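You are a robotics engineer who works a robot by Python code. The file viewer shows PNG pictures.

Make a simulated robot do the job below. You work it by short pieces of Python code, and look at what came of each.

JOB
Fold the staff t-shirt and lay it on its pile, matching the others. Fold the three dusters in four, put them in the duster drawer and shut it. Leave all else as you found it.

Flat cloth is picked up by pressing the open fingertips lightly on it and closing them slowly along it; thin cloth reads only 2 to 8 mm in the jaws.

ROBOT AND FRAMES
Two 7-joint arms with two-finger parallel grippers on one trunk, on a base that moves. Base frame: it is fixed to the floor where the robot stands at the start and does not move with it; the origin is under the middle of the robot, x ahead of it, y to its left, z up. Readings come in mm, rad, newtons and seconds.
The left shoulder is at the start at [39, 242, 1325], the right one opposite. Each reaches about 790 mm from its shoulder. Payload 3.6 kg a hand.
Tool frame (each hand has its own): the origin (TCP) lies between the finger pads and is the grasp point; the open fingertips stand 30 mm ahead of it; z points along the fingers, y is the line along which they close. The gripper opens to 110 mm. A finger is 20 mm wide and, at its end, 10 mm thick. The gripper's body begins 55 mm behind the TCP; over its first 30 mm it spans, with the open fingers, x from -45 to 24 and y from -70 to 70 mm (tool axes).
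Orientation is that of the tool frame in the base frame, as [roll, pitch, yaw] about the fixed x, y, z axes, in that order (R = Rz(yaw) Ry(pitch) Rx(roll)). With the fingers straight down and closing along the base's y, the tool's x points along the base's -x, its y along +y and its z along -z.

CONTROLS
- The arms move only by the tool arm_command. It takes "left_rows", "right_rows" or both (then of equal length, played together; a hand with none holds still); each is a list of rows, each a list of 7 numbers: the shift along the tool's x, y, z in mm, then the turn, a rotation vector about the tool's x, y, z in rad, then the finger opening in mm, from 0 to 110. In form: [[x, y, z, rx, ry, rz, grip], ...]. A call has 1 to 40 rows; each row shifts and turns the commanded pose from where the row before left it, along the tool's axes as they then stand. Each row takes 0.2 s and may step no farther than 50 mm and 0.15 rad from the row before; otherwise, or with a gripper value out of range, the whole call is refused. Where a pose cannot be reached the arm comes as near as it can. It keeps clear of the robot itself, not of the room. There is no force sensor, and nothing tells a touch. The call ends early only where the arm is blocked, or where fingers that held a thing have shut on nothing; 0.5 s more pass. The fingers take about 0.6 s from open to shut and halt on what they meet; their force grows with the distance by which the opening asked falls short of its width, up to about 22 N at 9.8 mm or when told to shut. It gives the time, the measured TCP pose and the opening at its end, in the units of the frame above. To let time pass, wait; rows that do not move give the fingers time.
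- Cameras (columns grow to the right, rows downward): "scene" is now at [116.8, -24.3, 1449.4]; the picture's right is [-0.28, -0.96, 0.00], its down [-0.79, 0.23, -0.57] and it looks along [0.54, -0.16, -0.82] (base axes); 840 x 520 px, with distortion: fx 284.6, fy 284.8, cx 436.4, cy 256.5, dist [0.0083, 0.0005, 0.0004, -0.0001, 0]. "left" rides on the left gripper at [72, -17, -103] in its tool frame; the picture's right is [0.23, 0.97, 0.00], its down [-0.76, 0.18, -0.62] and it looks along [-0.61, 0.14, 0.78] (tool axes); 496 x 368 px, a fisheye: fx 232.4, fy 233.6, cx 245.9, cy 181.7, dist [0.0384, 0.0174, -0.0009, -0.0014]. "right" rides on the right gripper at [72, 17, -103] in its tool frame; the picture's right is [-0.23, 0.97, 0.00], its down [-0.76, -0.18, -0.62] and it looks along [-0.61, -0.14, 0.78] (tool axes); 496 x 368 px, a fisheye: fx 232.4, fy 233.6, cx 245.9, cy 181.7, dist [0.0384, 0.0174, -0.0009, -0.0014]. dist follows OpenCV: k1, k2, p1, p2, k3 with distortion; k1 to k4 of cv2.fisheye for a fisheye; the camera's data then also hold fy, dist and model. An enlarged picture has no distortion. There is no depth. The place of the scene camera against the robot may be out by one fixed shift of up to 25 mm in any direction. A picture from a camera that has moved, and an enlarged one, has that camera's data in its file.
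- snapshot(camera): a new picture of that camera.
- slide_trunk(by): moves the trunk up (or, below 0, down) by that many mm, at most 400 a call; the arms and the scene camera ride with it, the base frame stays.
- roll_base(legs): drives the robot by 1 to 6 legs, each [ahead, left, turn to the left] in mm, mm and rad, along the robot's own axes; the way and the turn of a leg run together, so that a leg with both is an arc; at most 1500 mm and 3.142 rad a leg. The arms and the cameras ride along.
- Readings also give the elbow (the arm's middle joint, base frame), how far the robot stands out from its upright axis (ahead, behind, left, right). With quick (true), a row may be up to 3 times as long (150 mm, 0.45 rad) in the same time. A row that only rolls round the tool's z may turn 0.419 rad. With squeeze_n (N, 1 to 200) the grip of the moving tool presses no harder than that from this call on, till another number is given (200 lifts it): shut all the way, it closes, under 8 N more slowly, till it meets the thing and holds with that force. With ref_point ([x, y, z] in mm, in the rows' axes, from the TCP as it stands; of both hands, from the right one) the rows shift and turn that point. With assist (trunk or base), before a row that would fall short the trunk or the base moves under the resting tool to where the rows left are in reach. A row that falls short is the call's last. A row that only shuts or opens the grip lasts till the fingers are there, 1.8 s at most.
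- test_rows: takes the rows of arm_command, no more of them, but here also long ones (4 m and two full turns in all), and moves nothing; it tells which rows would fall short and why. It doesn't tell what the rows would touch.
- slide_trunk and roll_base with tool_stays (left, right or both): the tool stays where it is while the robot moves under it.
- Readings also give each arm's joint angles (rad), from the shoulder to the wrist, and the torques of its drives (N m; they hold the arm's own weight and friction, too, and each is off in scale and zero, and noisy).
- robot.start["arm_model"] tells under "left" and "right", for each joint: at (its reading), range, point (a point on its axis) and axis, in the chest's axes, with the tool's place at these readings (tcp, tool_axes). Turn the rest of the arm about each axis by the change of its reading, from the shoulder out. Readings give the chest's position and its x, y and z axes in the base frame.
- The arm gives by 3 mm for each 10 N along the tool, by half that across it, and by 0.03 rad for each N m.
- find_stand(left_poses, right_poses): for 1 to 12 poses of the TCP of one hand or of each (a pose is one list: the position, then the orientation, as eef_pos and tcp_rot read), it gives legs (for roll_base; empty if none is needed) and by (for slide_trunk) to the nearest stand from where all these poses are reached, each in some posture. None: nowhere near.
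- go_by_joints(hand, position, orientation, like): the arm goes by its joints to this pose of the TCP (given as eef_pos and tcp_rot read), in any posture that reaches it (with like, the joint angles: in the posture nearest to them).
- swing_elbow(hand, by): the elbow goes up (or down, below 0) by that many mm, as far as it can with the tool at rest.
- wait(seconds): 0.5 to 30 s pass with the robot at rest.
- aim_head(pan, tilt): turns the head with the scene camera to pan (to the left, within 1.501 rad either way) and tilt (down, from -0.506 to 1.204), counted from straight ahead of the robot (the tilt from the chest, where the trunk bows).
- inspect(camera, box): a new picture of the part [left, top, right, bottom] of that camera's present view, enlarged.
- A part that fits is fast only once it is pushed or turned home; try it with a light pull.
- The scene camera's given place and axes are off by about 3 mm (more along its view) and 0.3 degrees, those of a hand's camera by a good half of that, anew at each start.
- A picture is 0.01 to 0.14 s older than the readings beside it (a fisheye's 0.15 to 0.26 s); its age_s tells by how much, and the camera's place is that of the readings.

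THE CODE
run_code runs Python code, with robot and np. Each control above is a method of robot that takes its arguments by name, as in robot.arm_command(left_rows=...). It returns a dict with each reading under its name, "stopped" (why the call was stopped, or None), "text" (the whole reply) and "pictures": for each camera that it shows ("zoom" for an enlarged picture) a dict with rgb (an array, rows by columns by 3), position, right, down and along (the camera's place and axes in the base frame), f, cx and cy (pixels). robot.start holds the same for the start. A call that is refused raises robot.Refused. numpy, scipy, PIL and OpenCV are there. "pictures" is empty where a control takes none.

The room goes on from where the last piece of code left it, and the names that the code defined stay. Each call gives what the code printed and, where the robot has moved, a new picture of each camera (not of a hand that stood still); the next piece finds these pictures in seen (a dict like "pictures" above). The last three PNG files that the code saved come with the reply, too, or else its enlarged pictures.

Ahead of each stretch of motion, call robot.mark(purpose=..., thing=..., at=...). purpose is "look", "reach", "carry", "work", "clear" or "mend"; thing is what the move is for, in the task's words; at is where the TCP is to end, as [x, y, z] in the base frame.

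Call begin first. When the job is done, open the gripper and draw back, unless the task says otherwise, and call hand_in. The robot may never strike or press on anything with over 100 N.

Request:
begin()

```text
The code runs in /workdir/runs/start0.
time: 0.0
left_eef_pos: [345.7, 30.9, 931.0]
left_tcp_rot: [3.138, -0.002, 3.14]
left_gripper_width: 110.0
left_joint angles: [0.737, 0.271, -1.218, 1.773, 1.504, -2.178, 2.03]
left_joint torques: [12.17, -3.44, 3.47, 4.36, -0.05, 0.15, 0.02]
left_elbow: [240.9, 298.1, 1093.0]
right_eef_pos: [285.3, -292.2, 852.3]
right_tcp_rot: [3.14, -0.004, -3.135]
right_gripper_width: 110.0
right_joint angles: [-0.143, -0.079, 0.227, 1.981, 2.321, 2.22, 2.101]
right_joint torques: [3.04, 1.07, -0.07, 8.63, -0.07, 0.04, 0.02]
right_elbow: [6.0, -224.0, 1014.1]
trunk travel left (down, up): [-439.0, 324.0]
robot x, y, heading: [1.5, -4.0, 0.001]
stands out: [400.0, 270.0, 360.0, 370.0]
chest position: [19.0, -0.2, 1325.7]
chest axes: [[0.9986, 0.0, -0.0521], [0.0, 1.0, 0.0], [0.0521, 0.0, 0.9986]]
head pan, tilt: [-0.286, 0.969]
at 0 s; pictures: scene, right, left
```

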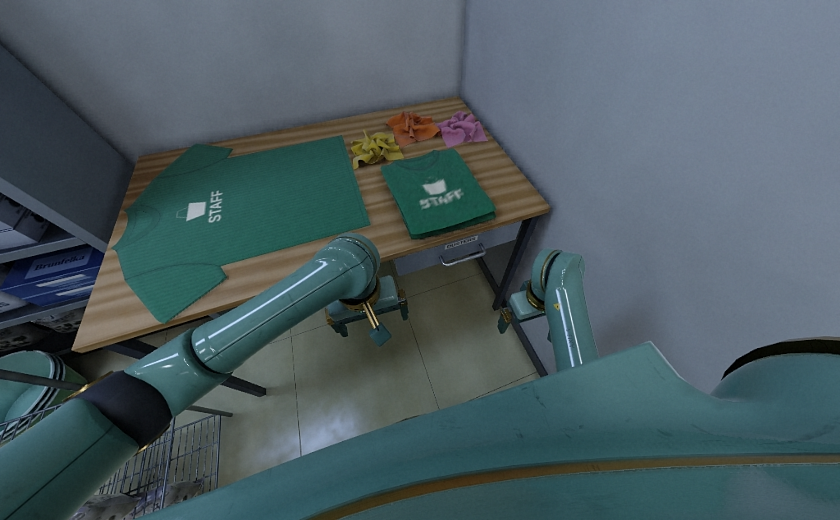

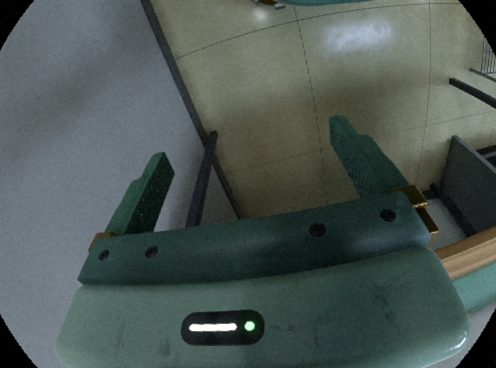

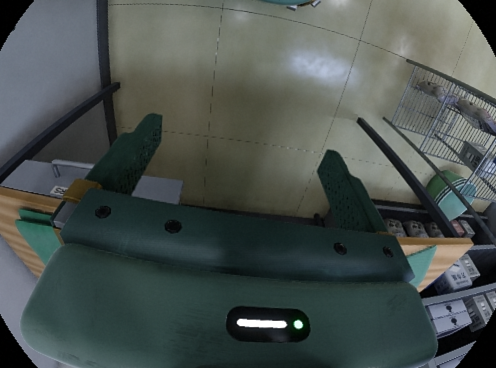

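```python
import numpy as np, cv2, os
from PIL import Image
print(robot.start.keys())
print(robot.start['text'])
print(robot.start['arm_model'])
for k,v in robot.start['pictures'].items():
    print(k,{a:b for a,b in v.items() if a!='rgb'})
r=robot.inspect(camera='scene',box=[330,80,570,280])
print({a:b for a,b in r['pictures']['zoom'].items() if a!='rgb'}, r['pictures']['zoom']['rgb'].shape)
z1=r['pictures']['zoom']
r=robot.inspect(camera='scene',box=[60,110,400,370])
z2=r['pictures']['zoom']
```

```text
dict_keys(['stopped', 'text', 'time', 'left_eef_pos', 'left_tcp_rot', 'left_gripper_width', 'left_joint angles', 'left_joint torques', 'left_elbow', 'right_eef_pos', 'right_tcp_rot', 'right_gripper_width', 'right_joint angles', 'right_joint torques', 'right_elbow', 'trunk travel left (down, up)', 'robot x, y, heading', 'stands out', 'chest position', 'chest axes', 'head pan, tilt', 'pictures', 'arm_model'])
time: 0.0
left_eef_pos: [345.7, 30.9, 931.0]
left_tcp_rot: [3.138, -0.002, 3.14]
left_gripper_width: 110.0
left_joint angles: [0.737, 0.271, -1.218, 1.773, 1.504, -2.178, 2.03]
left_joint torques: [12.17, -3.44, 3.47, 4.36, -0.05, 0.15, 0.02]
left_elbow: [240.9, 298.1, 1093.0]
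right_eef_pos: [285.3, -292.2, 852.3]
right_tcp_rot: [3.14, -0.004, -3.135]
right_gripper_width: 110.0
right_joint angles: [-0.143, -0.079, 0.227, 1.981, 2.321, 2.22, 2.101]
right_joint torques: [3.04, 1.07, -0.07, 8.63, -0.07, 0.04, 0.02]
right_elbow: [6.0, -224.0, 1014.1]
trunk travel left (down, up): [-439.0, 324.0]
robot x, y, heading: [1.5, -4.0, 0.001]
stands out: [400.0, 270.0, 360.0, 370.0]
chest position: [19.0, -0.2, 1325.7]
chest axes: [[0.9986, 0.0, -0.0521], [0.0, 1.0, 0.0], [0.0521, 0.0, 0.9986]]
head pan, tilt: [-0.286, 0.969]
{'left': {'at': [0.73601, 0.26983, -1.21841, 1.77325, 1.50517, -2.17835, 2.02999], 'range': [[-1.15192, 2.96706], [-0.40143, 2.56563], [-2.56563, 2.56563], [0.03491, 2.51327], [-2.86234, 2.86234], [-2.86234, 2.86234], [-3.00197, 3.00197]], 'point': [[19.6, 173.7, 0.2], [19.6, 241.8, 0.2], [80.2, 266.7, -66.6], [233.9, 298.5, -221.2], [281.1, 214.2, -223.9], [336.9, 30.2, -186.9], [339.6, 30.4, -241.8]], 'axis': [[0.0, -1.0, 0.0], [0.741, 0.0, 0.6715], [-0.6472, -0.2665, 0.7142], [-0.6337, -0.3326, -0.6984], [-0.2848, 0.9397, -0.1891], [-0.7999, 0.3828, 0.4621], [-0.0499, -0.0035, 0.9987]], 'slides': [False, False, False, False, False, False, False], 'tcp': [346.4, 30.9, -376.7], 'tool_axes': [[-0.9988, 0.0009, -0.0499], [0.0007, 1.0, 0.0035], [0.0499, 0.0035, -0.9987]]}, 'right': {'at': [-0.14347, -0.07871, 0.22742, 1.98008, 2.32164, 2.22041, 2.10068], 'range': [[-1.15192, 2.96706], [-0.40143, 2.56563], [-2.56563, 2.56563], [0.03491, 2.51327], [-2.86234, 2.86234], [-2.86234, 2.86234], [-3.00197, 3.00197]], 'point': [[19.6, -173.6, 0.3], [19.6, -241.6, 0.3], [6.3, -234.3, -92.1], [3.3, -223.7, -312.2], [97.1, -246.1, -317.4], [281.0, -292.6, -268.6], [283.7, -292.4, -323.6]], 'axis': [[0.0, -1.0, 0.0], [-0.9898, 0.0, 0.1427], [-0.1422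, 0.0786, -0.9867], [-0.2341, -0.9712, -0.0436], [0.9389, -0.2375, 0.2491], [0.7676, 0.444, -0.4622], [0.049, 0.0022, -0.9988]], 'slides': [False, False, False, False, False, False, False], 'tcp': [290.3, -292.1, -458.4], 'tool_axes': [[-0.9988, -0.007, -0.049], [-0.0071, 1.0, 0.0018], [0.049, 0.0022, -0.9988]]}}
scene {'position': array([ 116.8,  -24.3, 1449.4]), 'right': array([-0.2825, -0.9593,  0.    ]), 'down': array([-0.7908,  0.2329, -0.5661]), 'along': array([ 0.543 , -0.16  , -0.8244]), 'f': 284.6, 'cx': 436.4, 'cy': 256.5, 'fy': 284.8, 'dist': array([ 0.0083,  0.0005,  0.0004, -0.0001,  0.    ]), 'model': 'radial', 'age_s': 0.049}
right {'position': array([ 213.3, -276.2,  956.3]), 'right': array([2.215e-01, 9.752e-01, 2.000e-04]), 'down': array([ 0.7646, -0.1737,  0.6207]), 'along': array([ 0.6053, -0.1374, -0.7841]), 'f': 232.4, 'cx': 245.9, 'cy': 181.7, 'fy': 233.6, 'dist': array([ 0.0384,  0.0174, -0.0009, -0.0014]), 'model': 'fisheye', 'age_s': 0.197}
left {'position': array([ 273.4,   12.7, 1034.9]), 'right': array([-0.2253,  0.9743,  0.0023]), 'down': array([0.7633, 0.1751, 0.6218]), 'along': array([ 0.6055,  0.1418, -0.7832]), 'f': 232.4, 'cx': 245.9, 'cy': 181.7, 'fy': 233.6, 'dist': array([ 0.0384,  0.0174, -0.0009, -0.0014]), 'model': 'fisheye', 'age_s': 0.211}
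{'position': array([ 116.8,  -24.3, 1449.4]), 'right': array([-0.2825, -0.9593,  0.    ]), 'down': array([-0.7908,  0.2329, -0.5661]), 'along': array([ 0.543 , -0.16  , -0.8244]), 'f': 741.3, 'cx': 384.6, 'cy': 458.1, 'age_s': 0.049} (519, 840, 3)
at 0 s; pictures: 002_zoom.png, 003_zoom.png
```

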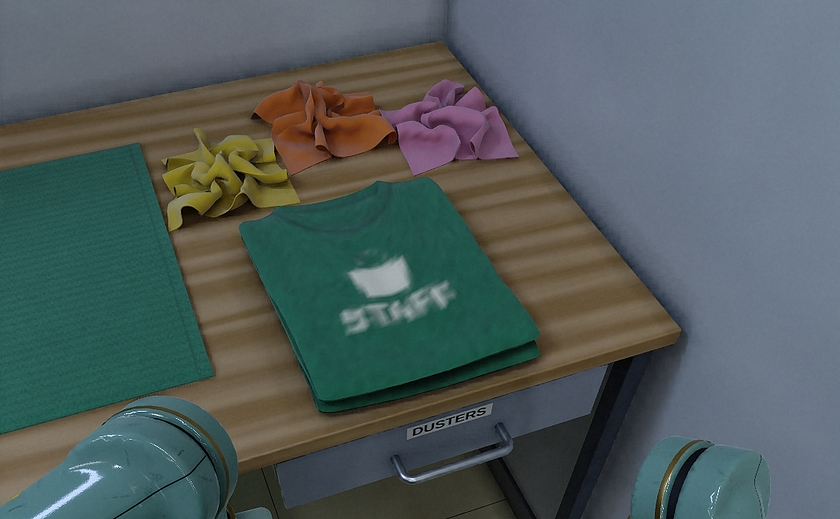

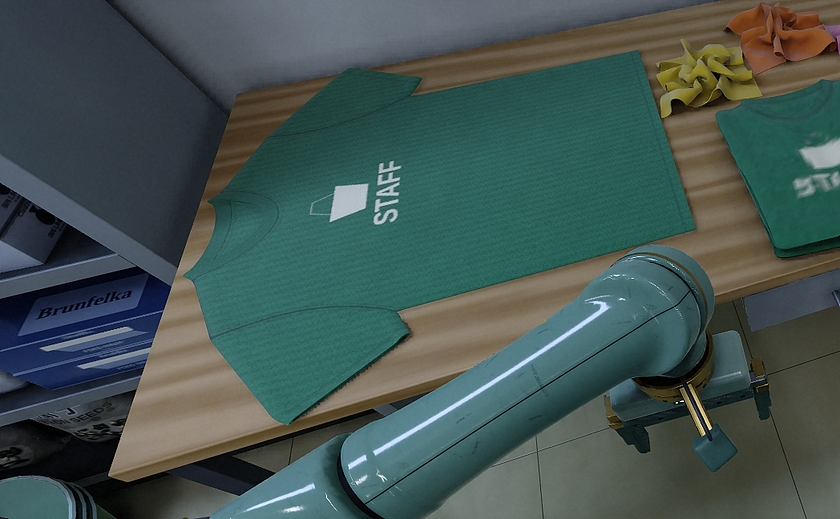

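```python
from scipy.spatial.transform import Rotation as Rot
def K_of(c):
    return np.array([[c['f'],0,c['cx']],[0,c.get('fy',c['f']),c['cy']],[0,0,1.0]])
def ray(c,u,v):
    p=np.array([[[u,v]]],dtype=np.float64)
    if c.get('model')=='fisheye':
        n=cv2.fisheye.undistortPoints(p,K_of(c),np.array(c['dist'],dtype=np.float64))[0,0]
    elif c.get('dist') is not None:
        n=cv2.undistortPoints(p,K_of(c),np.array(c['dist'],dtype=np.float64))[0,0]
    else:
        n=np.array([(u-c['cx'])/c['f'],(v-c['cy'])/c.get('fy',c['f'])])
    d=np.array(c['along'])+n[0]*np.array(c['right'])+n[1]*np.array(c['down'])
    return np.array(c['position'],float),d/np.linalg.norm(d)
def onz(c,u,v,z):
    o,d=ray(c,u,v); return o+d*(z-o[2])/d[2]
def proj(c,P):
    P=np.atleast_2d(np.array(P,float))-np.array(c['position'])
    X=np.stack([P@np.array(c['right']),P@np.array(c['down']),P@np.array(c['along'])],1)
    f,fy=c['f'],c.get('fy',c['f'])
    if c.get('model')=='fisheye':
        r=np.hypot(X[:,0],X[:,1])+1e-9; th=np.arctan2(r,X[:,2]); k=c['dist']
        td=th*(1+k[0]*th**2+k[1]*th**4+k[2]*th**6+k[3]*th**8)
        return np.stack([c['cx']+f*td*X[:,0]/r,c['cy']+fy*td*X[:,1]/r],1)
    zz=np.where(X[:,2]>1,X[:,2],np.nan)
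    x=X[:,0]/zz;y=X[:,1]/zz
    if c.get('dist') is not None:
        k1,k2,p1,p2,k3=c['dist'];r2=x*x+y*y;q=1+k1*r2+k2*r2**2+k3*r2**3
        x,y=x*q+2*p1*x*y+p2*(r2+2*x*x),y*q+p1*(r2+2*y*y)+2*p2*x*y
    return np.stack([c['cx']+f*x,c['cy']+fy*y],1)
def tri(*obs):
    A=np.zeros((3,3));b=np.zeros(3);rs=[]
    for c,u,v in obs:
        o,d=ray(c,u,v);M=np.eye(3)-np.outer(d,d);A+=M;b+=M@o;rs.append((o,M))
    P=np.linalg.solve(A,b)
    return P.round(1),[round(float(np.linalg.norm(M@(P-o))),1) for o,M in rs]
def save(name,rgb,s=1,gain=1.0):
    im=np.clip(rgb.astype(float)*gain,0,255).astype(np.uint8)
    if s!=1: im=cv2.resize(im,None,fx=s,fy=s,interpolation=cv2.INTER_CUBIC)
    Image.fromarray(im).save(name)
def topview(c,z,xr,yr,s=1.0,grid=50,name=None,gain=1.3,pts=None):
    # rows: x from far to near ; cols: y from left to right
    xs=np.arange(xr[1],xr[0],-1/s);ys=np.arange(yr[1],yr[0],-1/s)
    Y,X=np.meshgrid(ys,xs)
    uv=proj(c,np.stack([X.ravel(),Y.ravel(),np.full(X.size,z)],1)).reshape(X.shape+(2,))
    uv=np.nan_to_num(uv,nan=-10).astype(np.float32)
    im=cv2.remap(c['rgb'],uv[...,0],uv[...,1],cv2.INTER_CUBIC)
    im=np.clip(im*gain,0,255).astype(np.uint8)
    if grid:
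        ov=im.copy()
        for x in range(int(np.ceil(xr[0]/grid))*grid,int(xr[1]),grid):
            r=int(round((xr[1]-x)*s));cv2.line(ov,(0,r),(im.shape[1],r),(255,255,255),1)
        for y in range(int(np.ceil(yr[0]/grid))*grid,int(yr[1]),grid):
            q=int(round((yr[1]-y)*s));cv2.line(ov,(q,0),(q,im.shape[0]),(255,255,255),1)
        im=cv2.addWeighted(im,0.8,ov,0.2,0)
        for x in range(int(np.ceil(xr[0]/grid))*grid,int(xr[1]),grid):
            r=int(round((xr[1]-x)*s));cv2.putText(im,str(x),(2,r+4),0,0.38,(255,255,0),1,cv2.LINE_AA)
        for y in range(int(np.ceil(yr[0]/grid))*grid,int(yr[1]),grid):
            q=int(round((yr[1]-y)*s));cv2.putText(im,str(y),(q-12,10),0,0.38,(255,255,0),1,cv2.LINE_AA)
    if pts is not None:
        for p in pts:
            cv2.circle(im,(int(round((yr[1]-p[1])*s)),int(round((xr[1]-p[0])*s))),3,(255,0,0),-1)
    if name: Image.fromarray(im).save(name)
    return im
S0=robot.start['pictures']
zl1=robot.inspect(camera='left',box=[0,130,200,280])['pictures']['zoom']
zl2=robot.inspect(camera='left',box=[370,190,496,300])['pictures']['zoom']
save('a.png',zl1['rgb'],1.5);save('b.png',zl2['rgb'],1.5)
print(zl1['rgb'].shape,zl2['rgb'].shape)
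```

```text
(496, 496, 3) (496, 496, 3)
at 0 s; pictures: a.png, b.png
```

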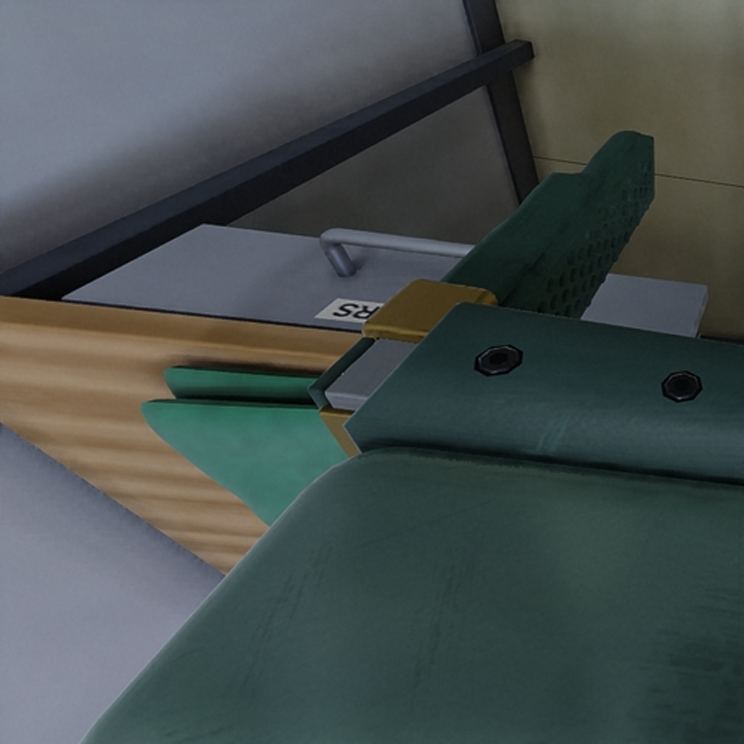

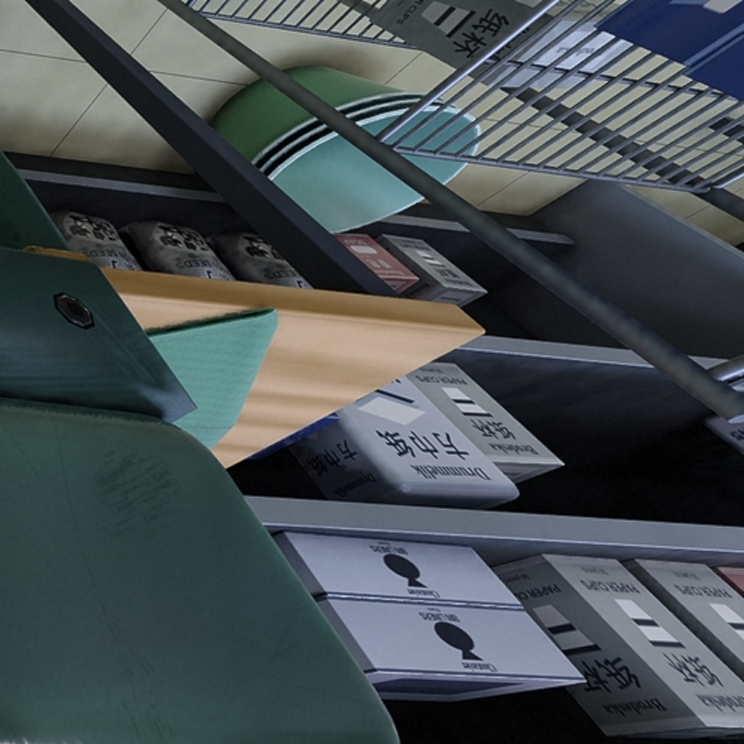

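```python
print('table corner',tri((zl2,486/1.5,332/1.5),(z2,108,475)))
print('sleeve tip',tri((zl2,277/1.5,309/1.5),(z2,288,425)))
print('pile top corner',tri((zl1,142/1.5,405/1.5),(z1,540,336)))
print('pile low corner',tri((zl1,165/1.5,371/1.5),(z1,540,355)))
print('handle base r',tri((zl1,346/1.5,270/1.5),(z1,499,427)))
print('handle corner r',tri((zl1,328/1.5,237/1.5),(z1,509,447)))
print('drawer low r',tri((zl1,204/1.5,224/1.5),(z1,591,414)))
print('drawer low l',tri((zl1,707/1.5,285/1.5),(z1,285,509)))
```

```text
table corner (array([532.3, 704. , 797.9]), [2.8, 2.8])
sleeve tip (array([538.2, 519.3, 801.3]), [2.9, 2.9])
pile top corner (array([ 626.5, -361.5,  835.4]), [5.5, 5.5])
pile low corner (array([ 614.4, -359.6,  817.1]), [5.5, 5.5])
handle base r (array([ 595.2, -315.6,  720. ]), [6.3, 6.3])
handle corner r (array([ 561.8, -314.7,  722.6]), [6.4, 6.4])
drawer low r (array([ 607.3, -453.4,  681. ]), [5.8, 5.8])
drawer low l (array([594.1, -43. , 660.5]), [6.0, 6.0])
at 0 s; pictures: none, as the robot has not moved
```

```python
topview(S0['scene'],800,(450,1400),(-700,850),s=0.9,name='a.png',gain=1.5)
zg1=robot.inspect(camera='scene',box=[310,260,430,360])['pictures']['zoom']
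zg2=robot.inspect(camera='scene',box=[480,260,580,350])['pictures']['zoom']
def pose(r,h):
    return np.array(r[h+'_eef_pos'],float),Rot.from_euler('xyz',r[h+'_tcp_rot']).as_matrix()
for z,h,n in((zg1,'left','b.png'),(zg2,'right','c.png')):
    p,R=pose(robot.start,h)
    im=np.clip(z['rgb']*1.8,0,255).astype(np.uint8).copy()
    for sy in(-1,1):
        for dx in(-10,10):
            for dy in(55,65):
                uv=proj(z,p+R@np.array([dx,sy*dy,30]))[0]
                cv2.circle(im,(int(uv[0]),int(uv[1])),2,(255,0,0),-1)
    Image.fromarray(im).save(n)
```

```text
at 0 s; pictures: a.png, b.png, c.png
```

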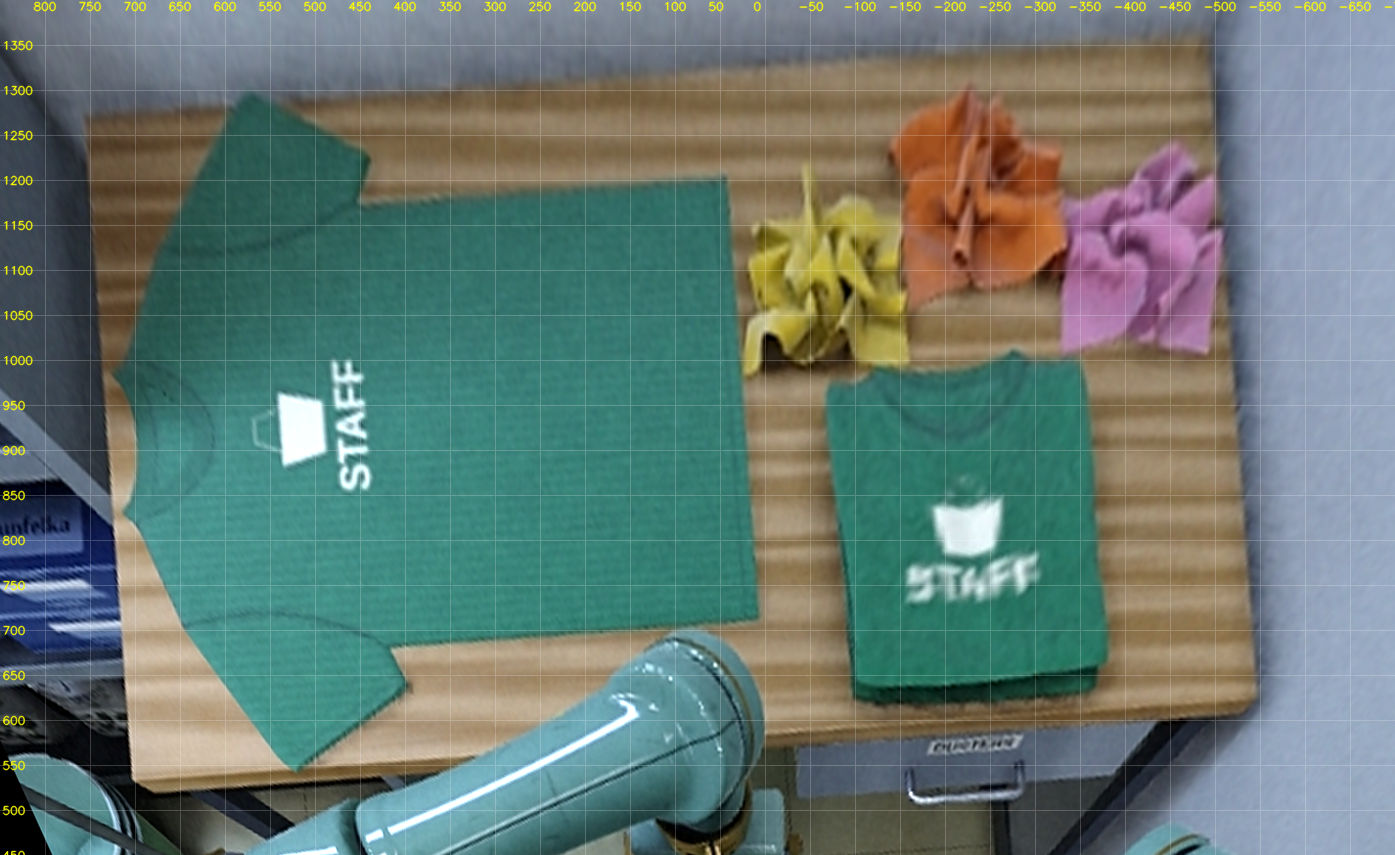

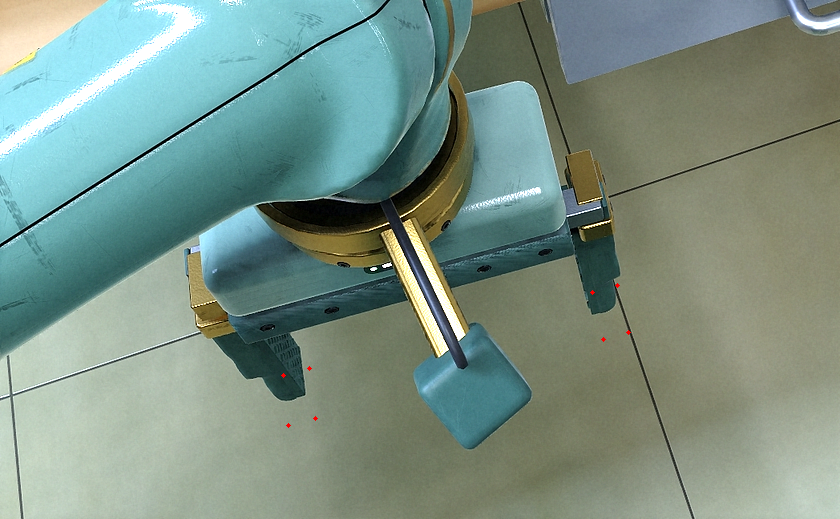

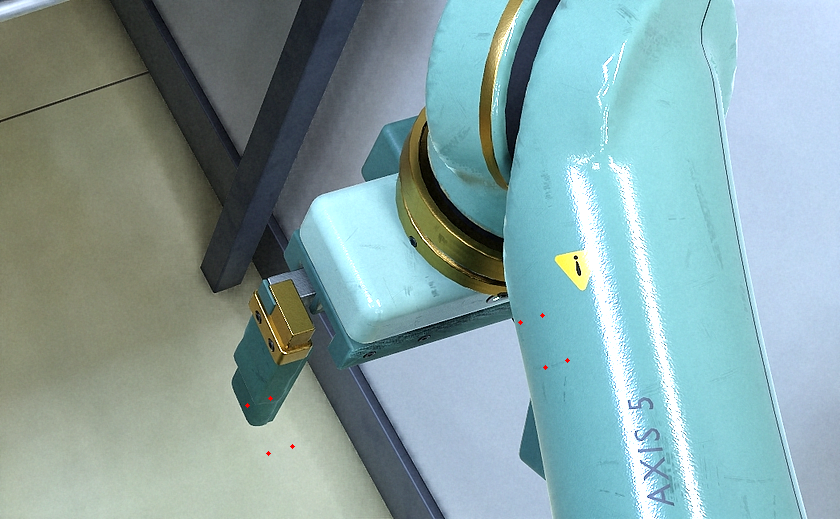

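```python
from scipy.optimize import least_squares
pairs=[((zl2,486/1.5,332/1.5),(z2,108,475)),((zl2,277/1.5,309/1.5),(z2,288,425)),((zl1,142/1.5,405/1.5),(z1,540,336)),
((zl1,346/1.5,270/1.5),(z1,499,427)),((zl1,328/1.5,237/1.5),(z1,509,447)),((zl1,204/1.5,224/1.5),(z1,591,414)),((zl1,707/1.5,285/1.5),(z1,285,509))]
pL,RL=pose(robot.start,'left');pR,RR=pose(robot.start,'right')
known=[(zg1,289,398,pL+RL@[7,60,29]),(zg1,602,312,pL+RL@[7,-60,29]),(zg2,258,424,pR+RR@[7,60,29])]
def sh(c,s):
    d=dict(c);d['position']=np.array(c['position'])+s;return d
def res(s):
    out=[]
    for a,b in pairs:
        o1,d1=ray(*a);o2,d2=ray(sh(b[0],s),b[1],b[2]);n=np.cross(d1,d2);n/=np.linalg.norm(n);out.append((o2-o1)@n/3)
    for c,u,v,P in known:
        o,d=ray(sh(c,s),u,v);out+=list((np.eye(3)-np.outer(d,d))@(P-o)/3)
    return np.array(out+list(s/15))
f=least_squares(res,np.zeros(3));print(f.x,(f.fun*3).round(1));print(np.sqrt(np.diag(np.linalg.inv(f.jac.T@f.jac))))
for a,b in pairs: print(tri(a,(sh(b[0],f.x),b[1],b[2])))
# fingertips in the hand camera
zf=robot.inspect(camera='left',box=[90,90,390,260])['pictures']['zoom']
im=np.clip(zf['rgb']*1.8,0,255).astype(np.uint8).copy()
for sy in(-1,1):
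    for dx in(-10,10):
        for dy in(55,65):
            uv=proj(zf,pL+RL@np.array([dx,sy*dy,30]))[0]
            cv2.circle(im,(int(uv[0]),int(uv[1])),1,(255,0,0),-1)
save('a.png',im,2)
z3=robot.inspect(camera='scene',box=[370,140,510,250])['pictures']['zoom'];save('b.png',z3['rgb'],1.4,1.5)
z4=robot.inspect(camera='scene',box=[100,200,240,335])['pictures']['zoom'];save('c.png',z4['rgb'],1.4,1.5)
```

```text
[-8.05734592 -5.54832639 -3.73601418] [ 1.8  0.8  0.5  2.2  2.6  1.5  2.3  1.9  2.5  1.4  1.8  2.4  0.8  0.4
 -0.   0.1 -1.6 -1.1 -0.7]
[2.74363656 1.46930762 6.28616365]
(array([523.7, 690.9, 801.5]), [0.9, 0.9])
(array([527.7, 505.7, 807. ]), [0.4, 0.4])
(array([ 622.7, -364.4,  833.4]), [0.2, 0.2])
(array([ 592.8, -319.8,  716.1]), [1.1, 1.1])
(array([ 560.1, -319.6,  717.6]), [1.3, 1.3])
(array([ 605.8, -459.2,  675.8]), [0.7, 0.7])
(array([577.9, -44.3, 675.3]), [1.2, 1.2])
at 0 s; pictures: a.png, b.png, c.png
```

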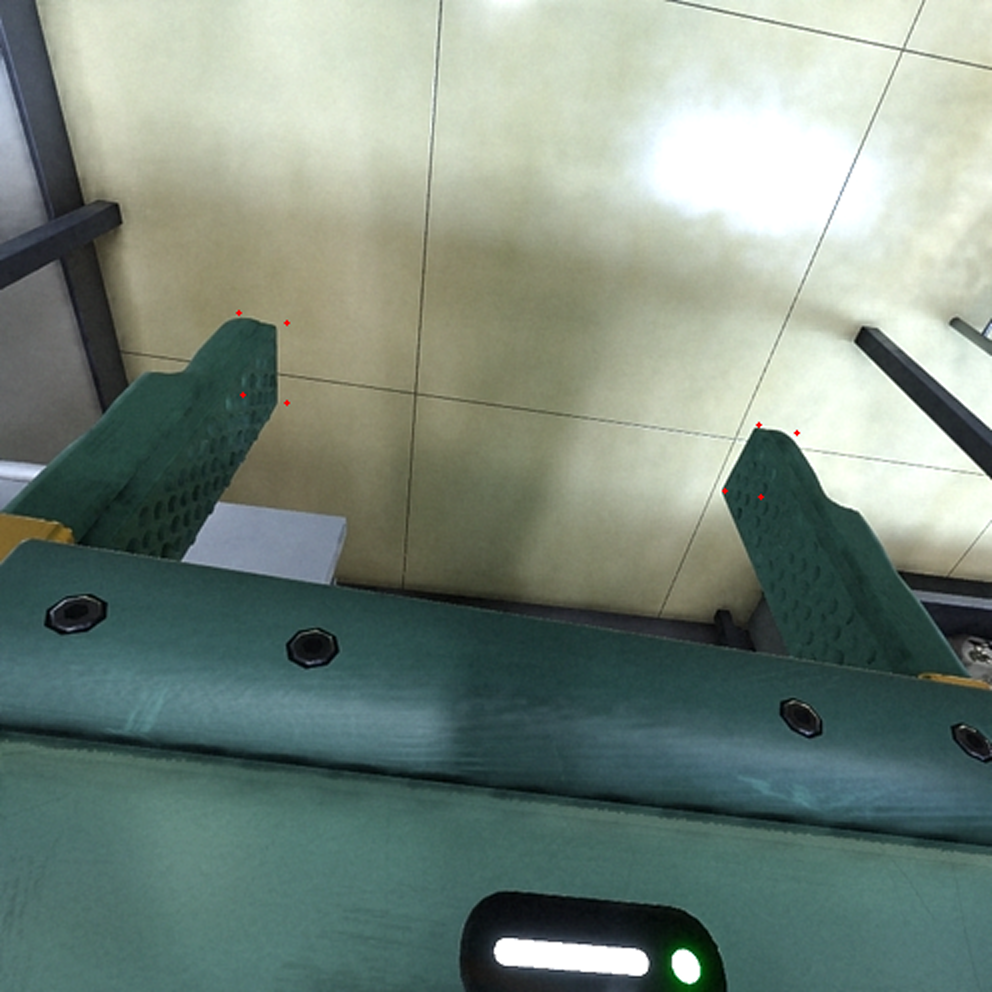

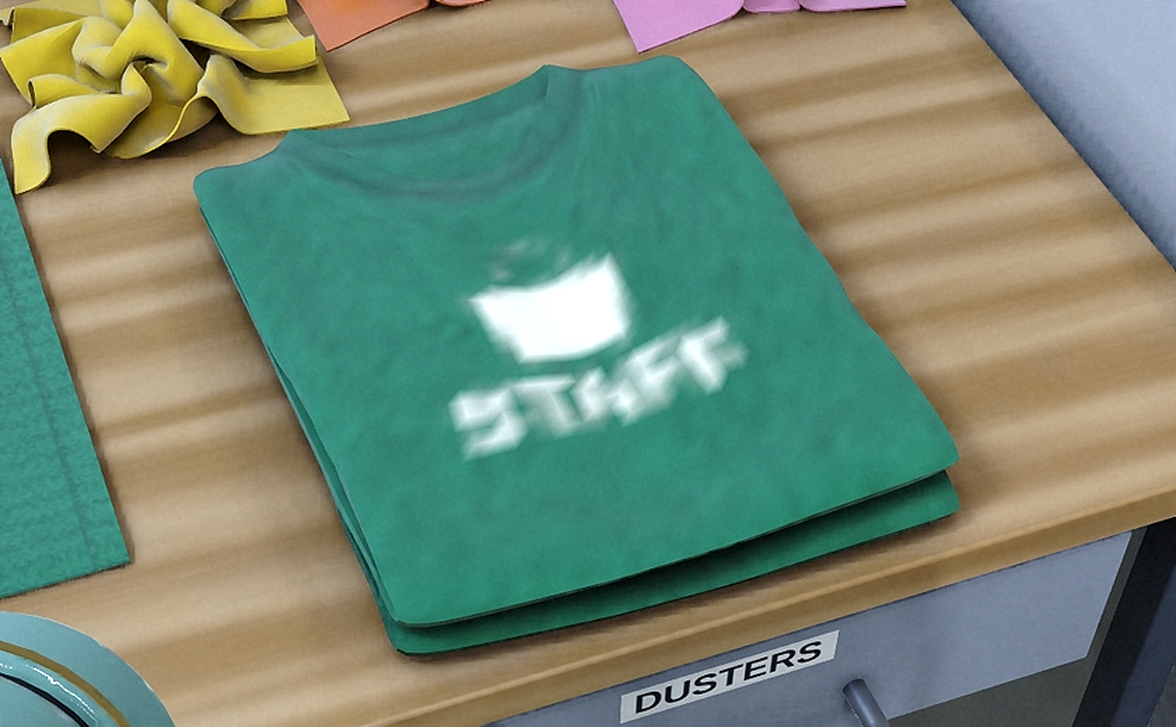

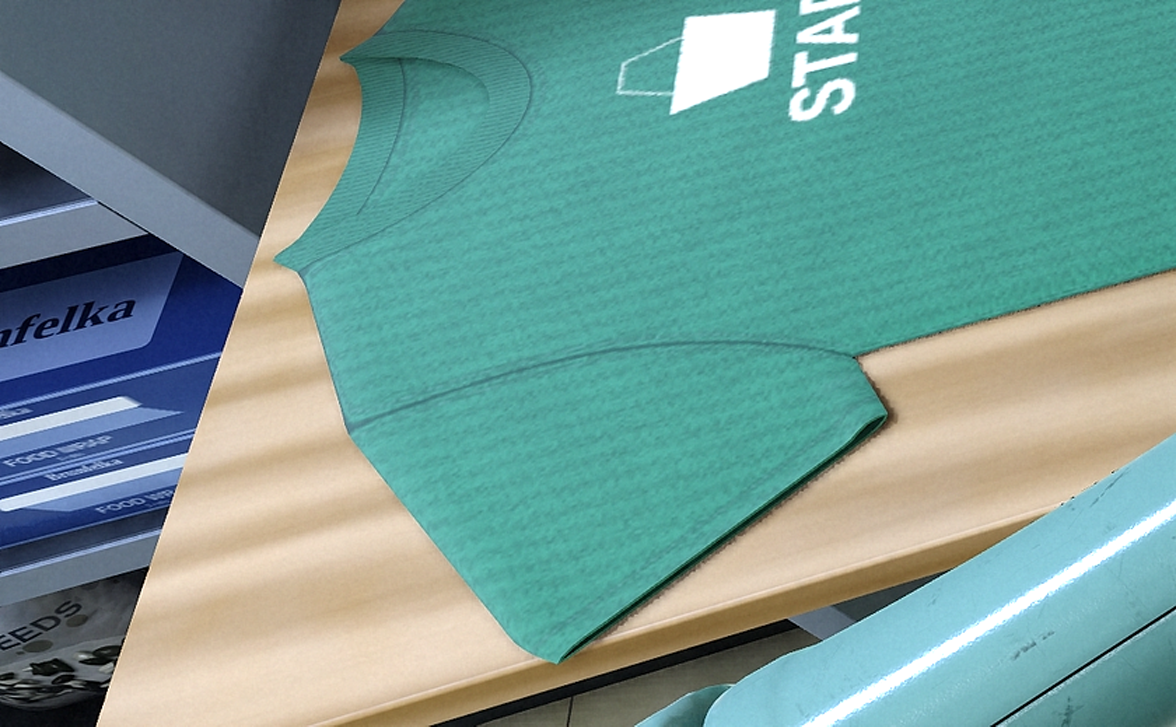

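```python
SH=np.array([-8.0,-5.5,-3.7])
robot.mark(purpose='look',thing='room beside the staff t-shirt',at=[345,31,931])
r=robot.aim_head(pan=0.75,tilt=0.8)
print(r['text']); print(r['pictures'].keys())
S1=r['pictures'].get('scene') or robot.snapshot(camera='scene')['pictures']['scene']
save('a.png',S1['rgb'],1.7,1.5)
print({a:b for a,b in S1.items() if a!='rgb'})
```

```text
time: 1.7
left_eef_pos: [345.7, 30.9, 931.0]
left_tcp_rot: [3.138, -0.002, 3.14]
left_gripper_width: 110.0
left_joint angles: [0.737, 0.271, -1.218, 1.773, 1.504, -2.178, 2.03]
left_joint torques: [12.07, -3.55, 3.51, 4.4, -0.05, 0.18, 0.01]
left_elbow: [240.9, 298.1, 1093.0]
right_eef_pos: [285.3, -292.2, 852.3]
right_tcp_rot: [3.14, -0.004, -3.135]
right_gripper_width: 110.0
right_joint angles: [-0.143, -0.079, 0.227, 1.981, 2.321, 2.22, 2.101]
right_joint torques: [3.04, 0.81, -0.09, 8.62, -0.08, 0.04, 0.03]
right_elbow: [6.0, -224.0, 1014.1]
trunk travel left (down, up): [-439.0, 324.0]
robot x, y, heading: [1.5, -4.0, 0.001]
stands out: [400.0, 270.0, 360.0, 370.0]
chest position: [19.0, -0.2, 1325.7]
chest axes: [[0.9986, 0.0, -0.0521], [0.0, 1.0, 0.0], [0.0521, 0.0, 0.9986]]
head pan, tilt: [0.75, 0.798]
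dict_keys([])
{'position': array([ 106.3,   66.9, 1465.1]), 'right': array([ 6.825e-01, -7.308e-01, -2.000e-04]), 'down': array([-0.5237, -0.4888, -0.6977]), 'along': array([ 0.5098,  0.4763, -0.7164]), 'f': 284.6, 'cx': 436.4, 'cy': 256.5, 'fy': 284.8, 'dist': array([ 0.0083,  0.0005,  0.0004, -0.0001,  0.    ]), 'model': 'radial', 'age_s': 0.036}
at 2 s; pictures: scene, a.png
```

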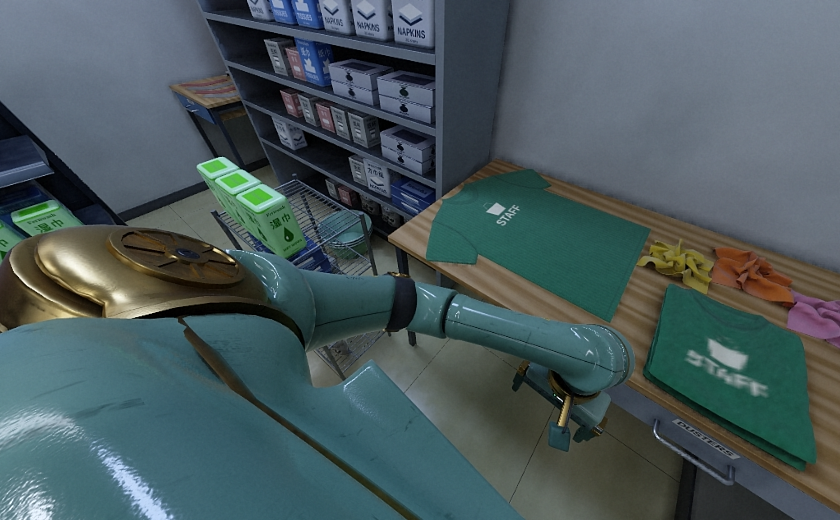

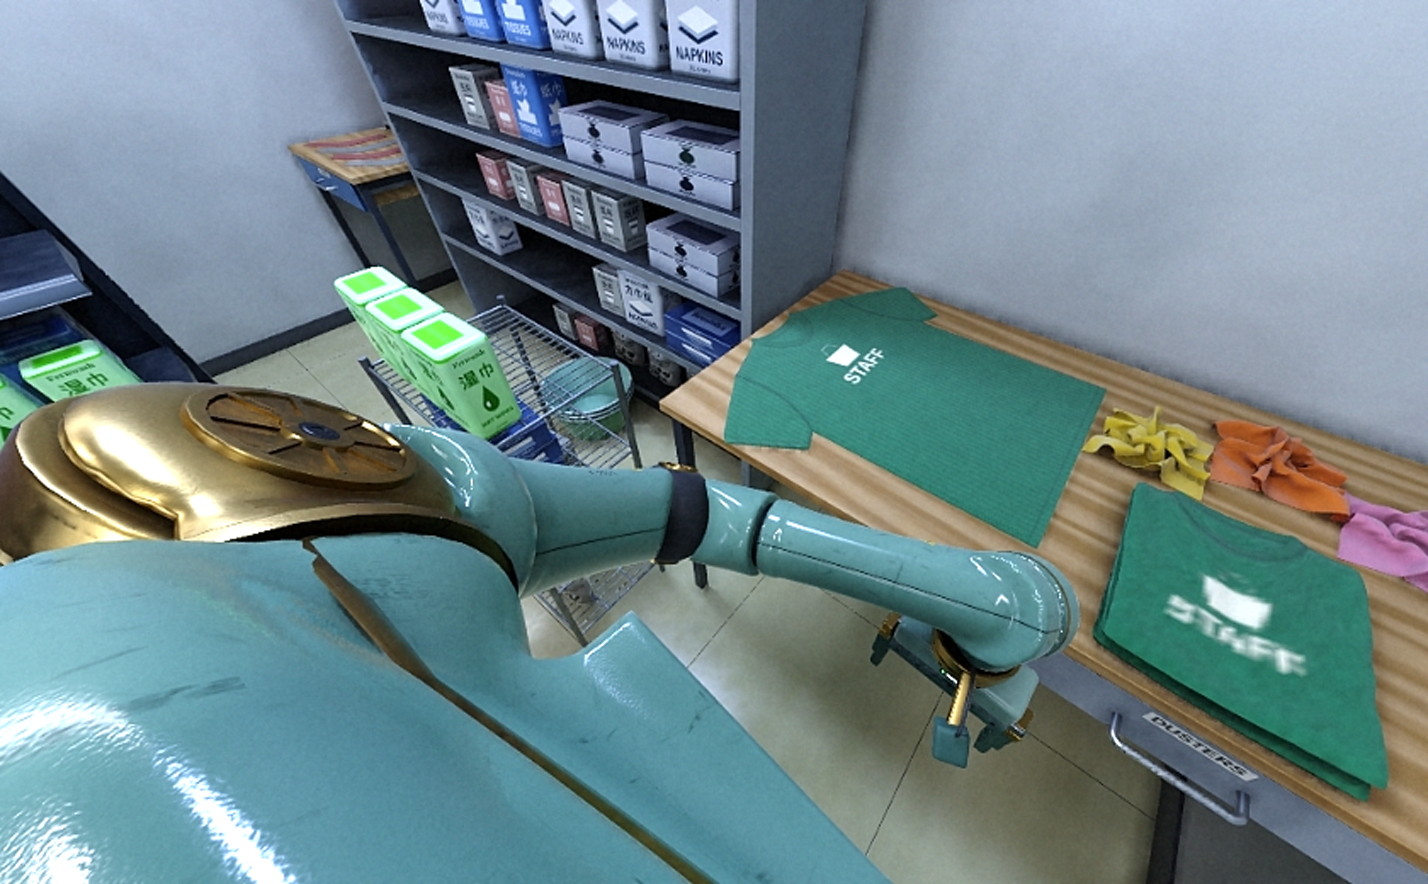

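```python
c1=sh(S1,SH);c0=sh(S0['scene'],SH)
for n,(u,v) in dict(trolleyfoot=(661,565),foot2=(585,645),tableleg=(702,586),shelf_foot=(745,485)).items(): print(n,onz(c1,u/1.7,v/1.7,0).round())
L0=S0['left']
print('L0 feet',onz(L0,359,120,0).round(),onz(L0,384,119,0).round(),onz(L0,119,85,0).round())
o,d=ray(c1,616/1.7,362/1.7)
for z in (700,750,800,850,900): print(z,onz(c1,616/1.7,362/1.7,z).round(), onz(c1,488/1.7,440/1.7,z).round(), onz(c1,521/1.7,420/1.7,z).round())
print('shelf edge',[onz(c1,746/1.7,330/1.7,z).round() for z in (700,800,850)])
a=topview(c1,803,(300,1400),(-600,1000),s=0.85,name='a.png',gain=1.5)
b=topview(c0,803,(300,1400),(-600,1000),s=0.85,name='b.png',gain=1.5)
save('c.png',cv2.addWeighted(a,.5,b,.5,0))
```

```text
trolleyfoot [514. 820.   0.]
foot2 [190. 784.  -0.]
tableleg [555. 665.  -0.]
shelf_foot [955. 845.   0.]
L0 feet [557. 671.   0.] [506. 810.   0.] [ 638. -521.    0.]
700 [613. 987. 700.] [255. 963. 700.] [336. 968. 700.]
750 [580. 926. 750.] [244. 904. 750.] [320. 909. 750.]
800 [546. 865. 800.] [234. 845. 800.] [305. 849. 800.]
850 [512. 805. 850.] [224. 785. 850.] [289. 790. 850.]
900 [478. 744. 900.] [214. 726. 900.] [273. 730. 900.]
shelf edge [array([950., 841., 700.]), array([838., 739., 800.]), array([782., 687., 850.])]
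at 2 s; pictures: a.png, b.png, c.png
```

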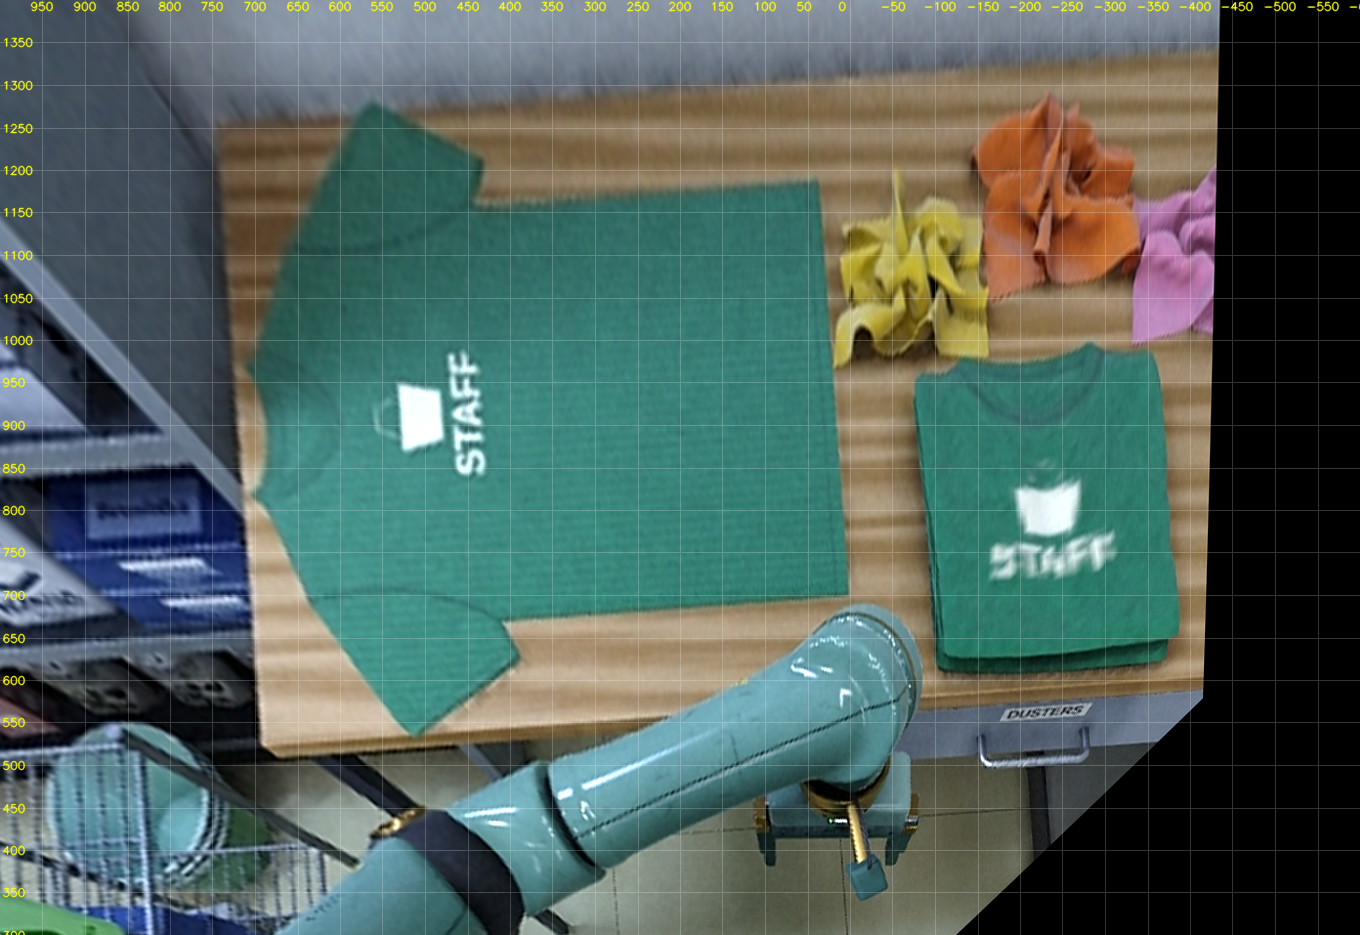

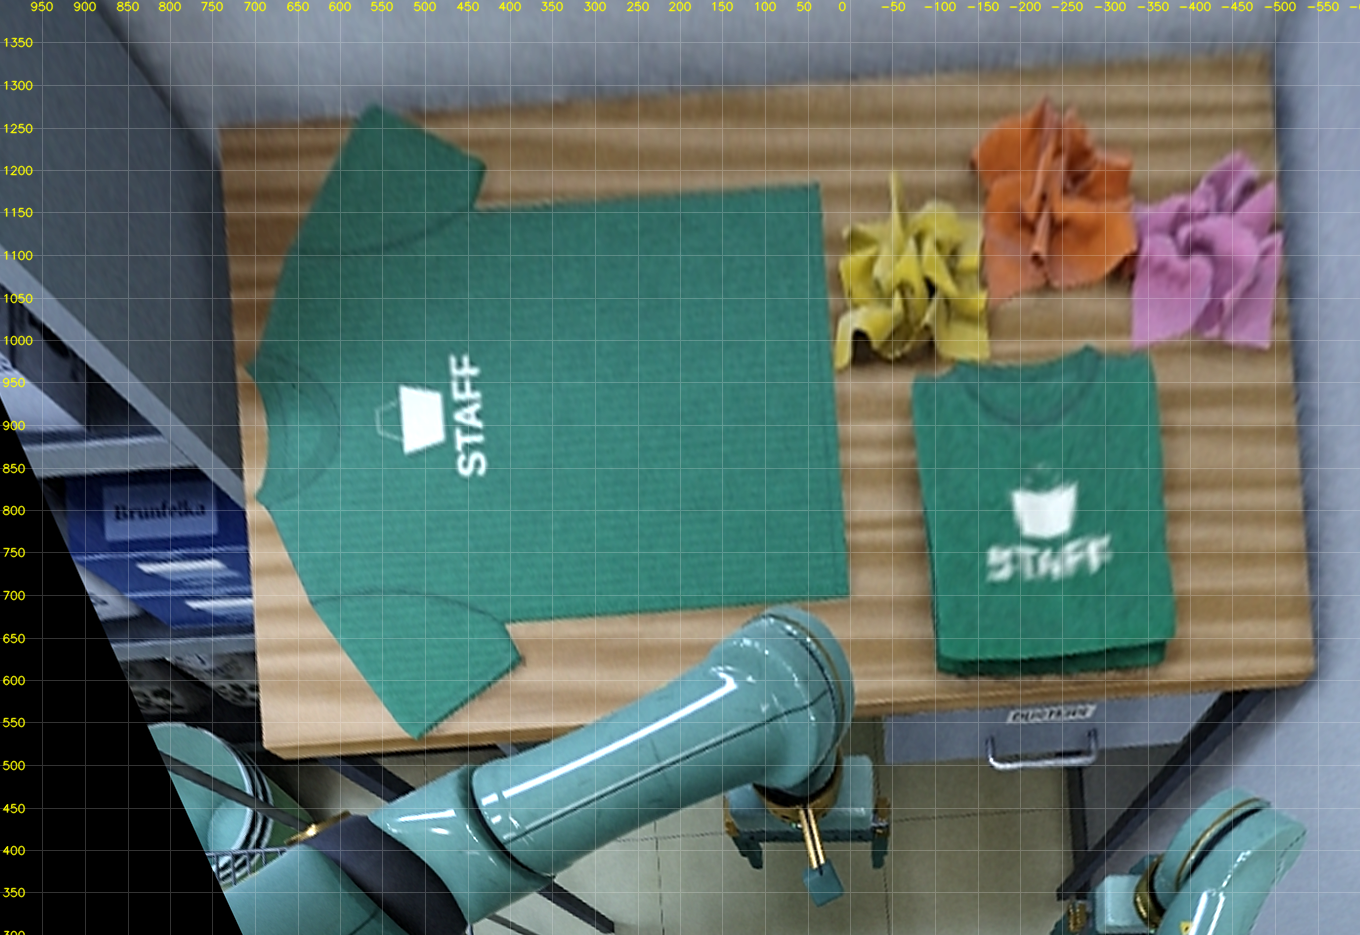

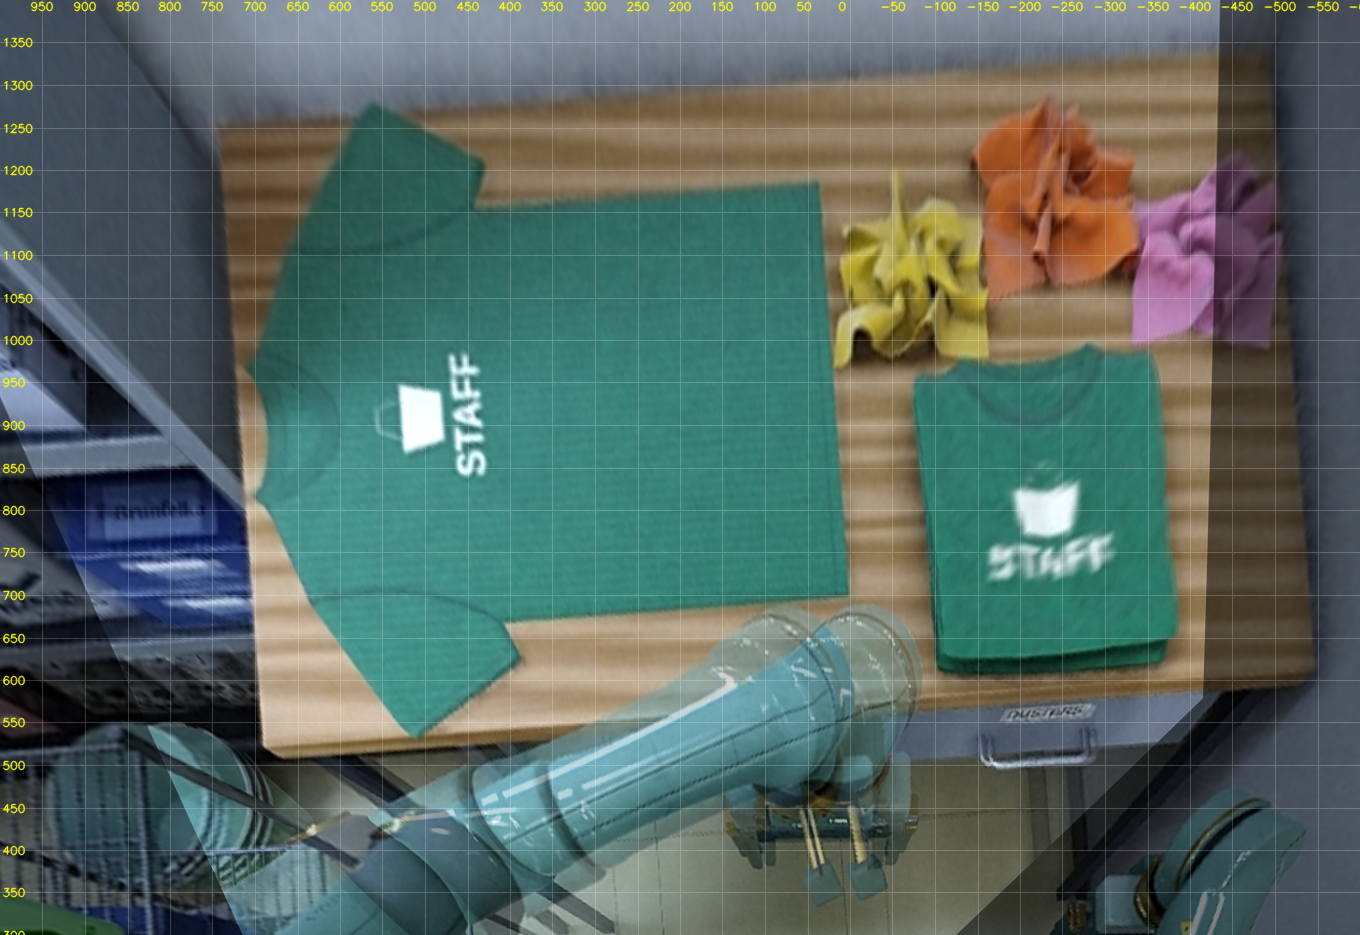

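```python
TZ=802.0
TH=np.radians(3.9); O=np.array([570.0,0,0])
U=np.array([np.cos(TH),np.sin(TH),0]);V=np.array([-np.sin(TH),np.cos(TH),0]);Z=np.array([0,0,1.0])
RT=np.stack([U,V,Z],1)
def W(u,v,h=0): return O+u*U+v*V+(TZ+h)*Z      # table axes -> base
def T(P):
    q=(np.array(P,float)-O)@RT; q[...,2]-=TZ; return q
def tview(c,h,ur,vr,s=1.0,grid=50,name=None,gain=1.5,pts=None):
    d=dict(c)
    d['position']=T(c['position'])
    for k in('right','down','along'): d[k]=np.array(c[k])@RT
    return topview(d,h,ur,vr,s,grid,name,gain,pts)
def tp(c,u,v,h=0): return T(onz(c,u,v,TZ+h)).round(1)
HEAD=[0.0]
def fixs(c,heading=None):
    a=HEAD[0] if heading is None else heading
    return sh(c,Rot.from_euler('z',a).apply(SH))
def zoomT(u0,u1,v0,v1,h=0,cam='scene',pad=4):
    c=robot.snapshot(camera=cam)['pictures'][cam]
    if cam=='scene': c=fixs(c)
    uv=proj(c,[W(u,v,h) for u in(u0,u1) for v in(v0,v1)])
    H,Wd=c['rgb'].shape[:2]
    box=[max(0,uv[:,0].min()-pad),max(0,uv[:,1].min()-pad),min(Wd,uv[:,0].max()+pad),min(H,uv[:,1].max()+pad)]
    z=robot.inspect(camera=cam,box=[int(b) for b in box])['pictures']['zoom']
    return fixs(z) if cam=='scene' else z
zs=zoomT(-20,780,-30,740)
tview(zs,3,(-40,790),(-60,760),s=1.3,name='a.png')
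tview(sh(z3,SH),33,(-40,450),(-450,-30),s=2,name='b.png')
zb=robot.inspect(camera='left',box=[170,0,370,80])['pictures']['zoom'];save('c.png',zb['rgb'],1.5,1.5)
AM=robot.start['arm_model']
def fk(h,q,allp=False):
    m=AM[h];R=np.eye(3);t=np.zeros(3);pts=[];axs=[]
    for i in range(7):
        p=R@np.array(m['point'][i])+t;a=R@np.array(m['axis'][i]);a/=np.linalg.norm(a);pts.append(p);axs.append(a)
        Ri=Rot.from_rotvec(a*(q[i]-m['at'][i])).as_matrix()
        R=Ri@R;t=Ri@(t-p)+p
    P=R@np.array(m['tcp'])+t;Rt=R@np.array(m['tool_axes']).T
    return (P,Rt,pts,axs) if allp else (P,Rt)
def chest(r): return np.array(r['chest position'],float),np.array(r['chest axes'],float).T
cp,cR=chest(robot.start)
for h in('left','right'):
    P,Rt=fk(h,robot.start[h+'_joint angles']);print(cp+cR@P,(cR@Rt).round(3),pose(robot.start,h)[1].round(3))
```

```text
[346.15596189  31.33770384 931.62585785] [[-1.    -0.001 -0.   ]
 [-0.001  1.     0.004]
 [ 0.     0.004 -1.   ]] [[-1.     0.002 -0.002]
 [ 0.002  1.     0.004]
 [ 0.002  0.004 -1.   ]]
[ 285.41360424 -292.25647482  853.18658347] [[-1.    -0.007 -0.002]
 [-0.007  1.     0.001]
 [ 0.002  0.001 -1.   ]] [[-1.    -0.007 -0.004]
 [-0.007  1.     0.002]
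 [ 0.004  0.002 -1.   ]]
at 2 s; pictures: a.png, b.png, c.png
```

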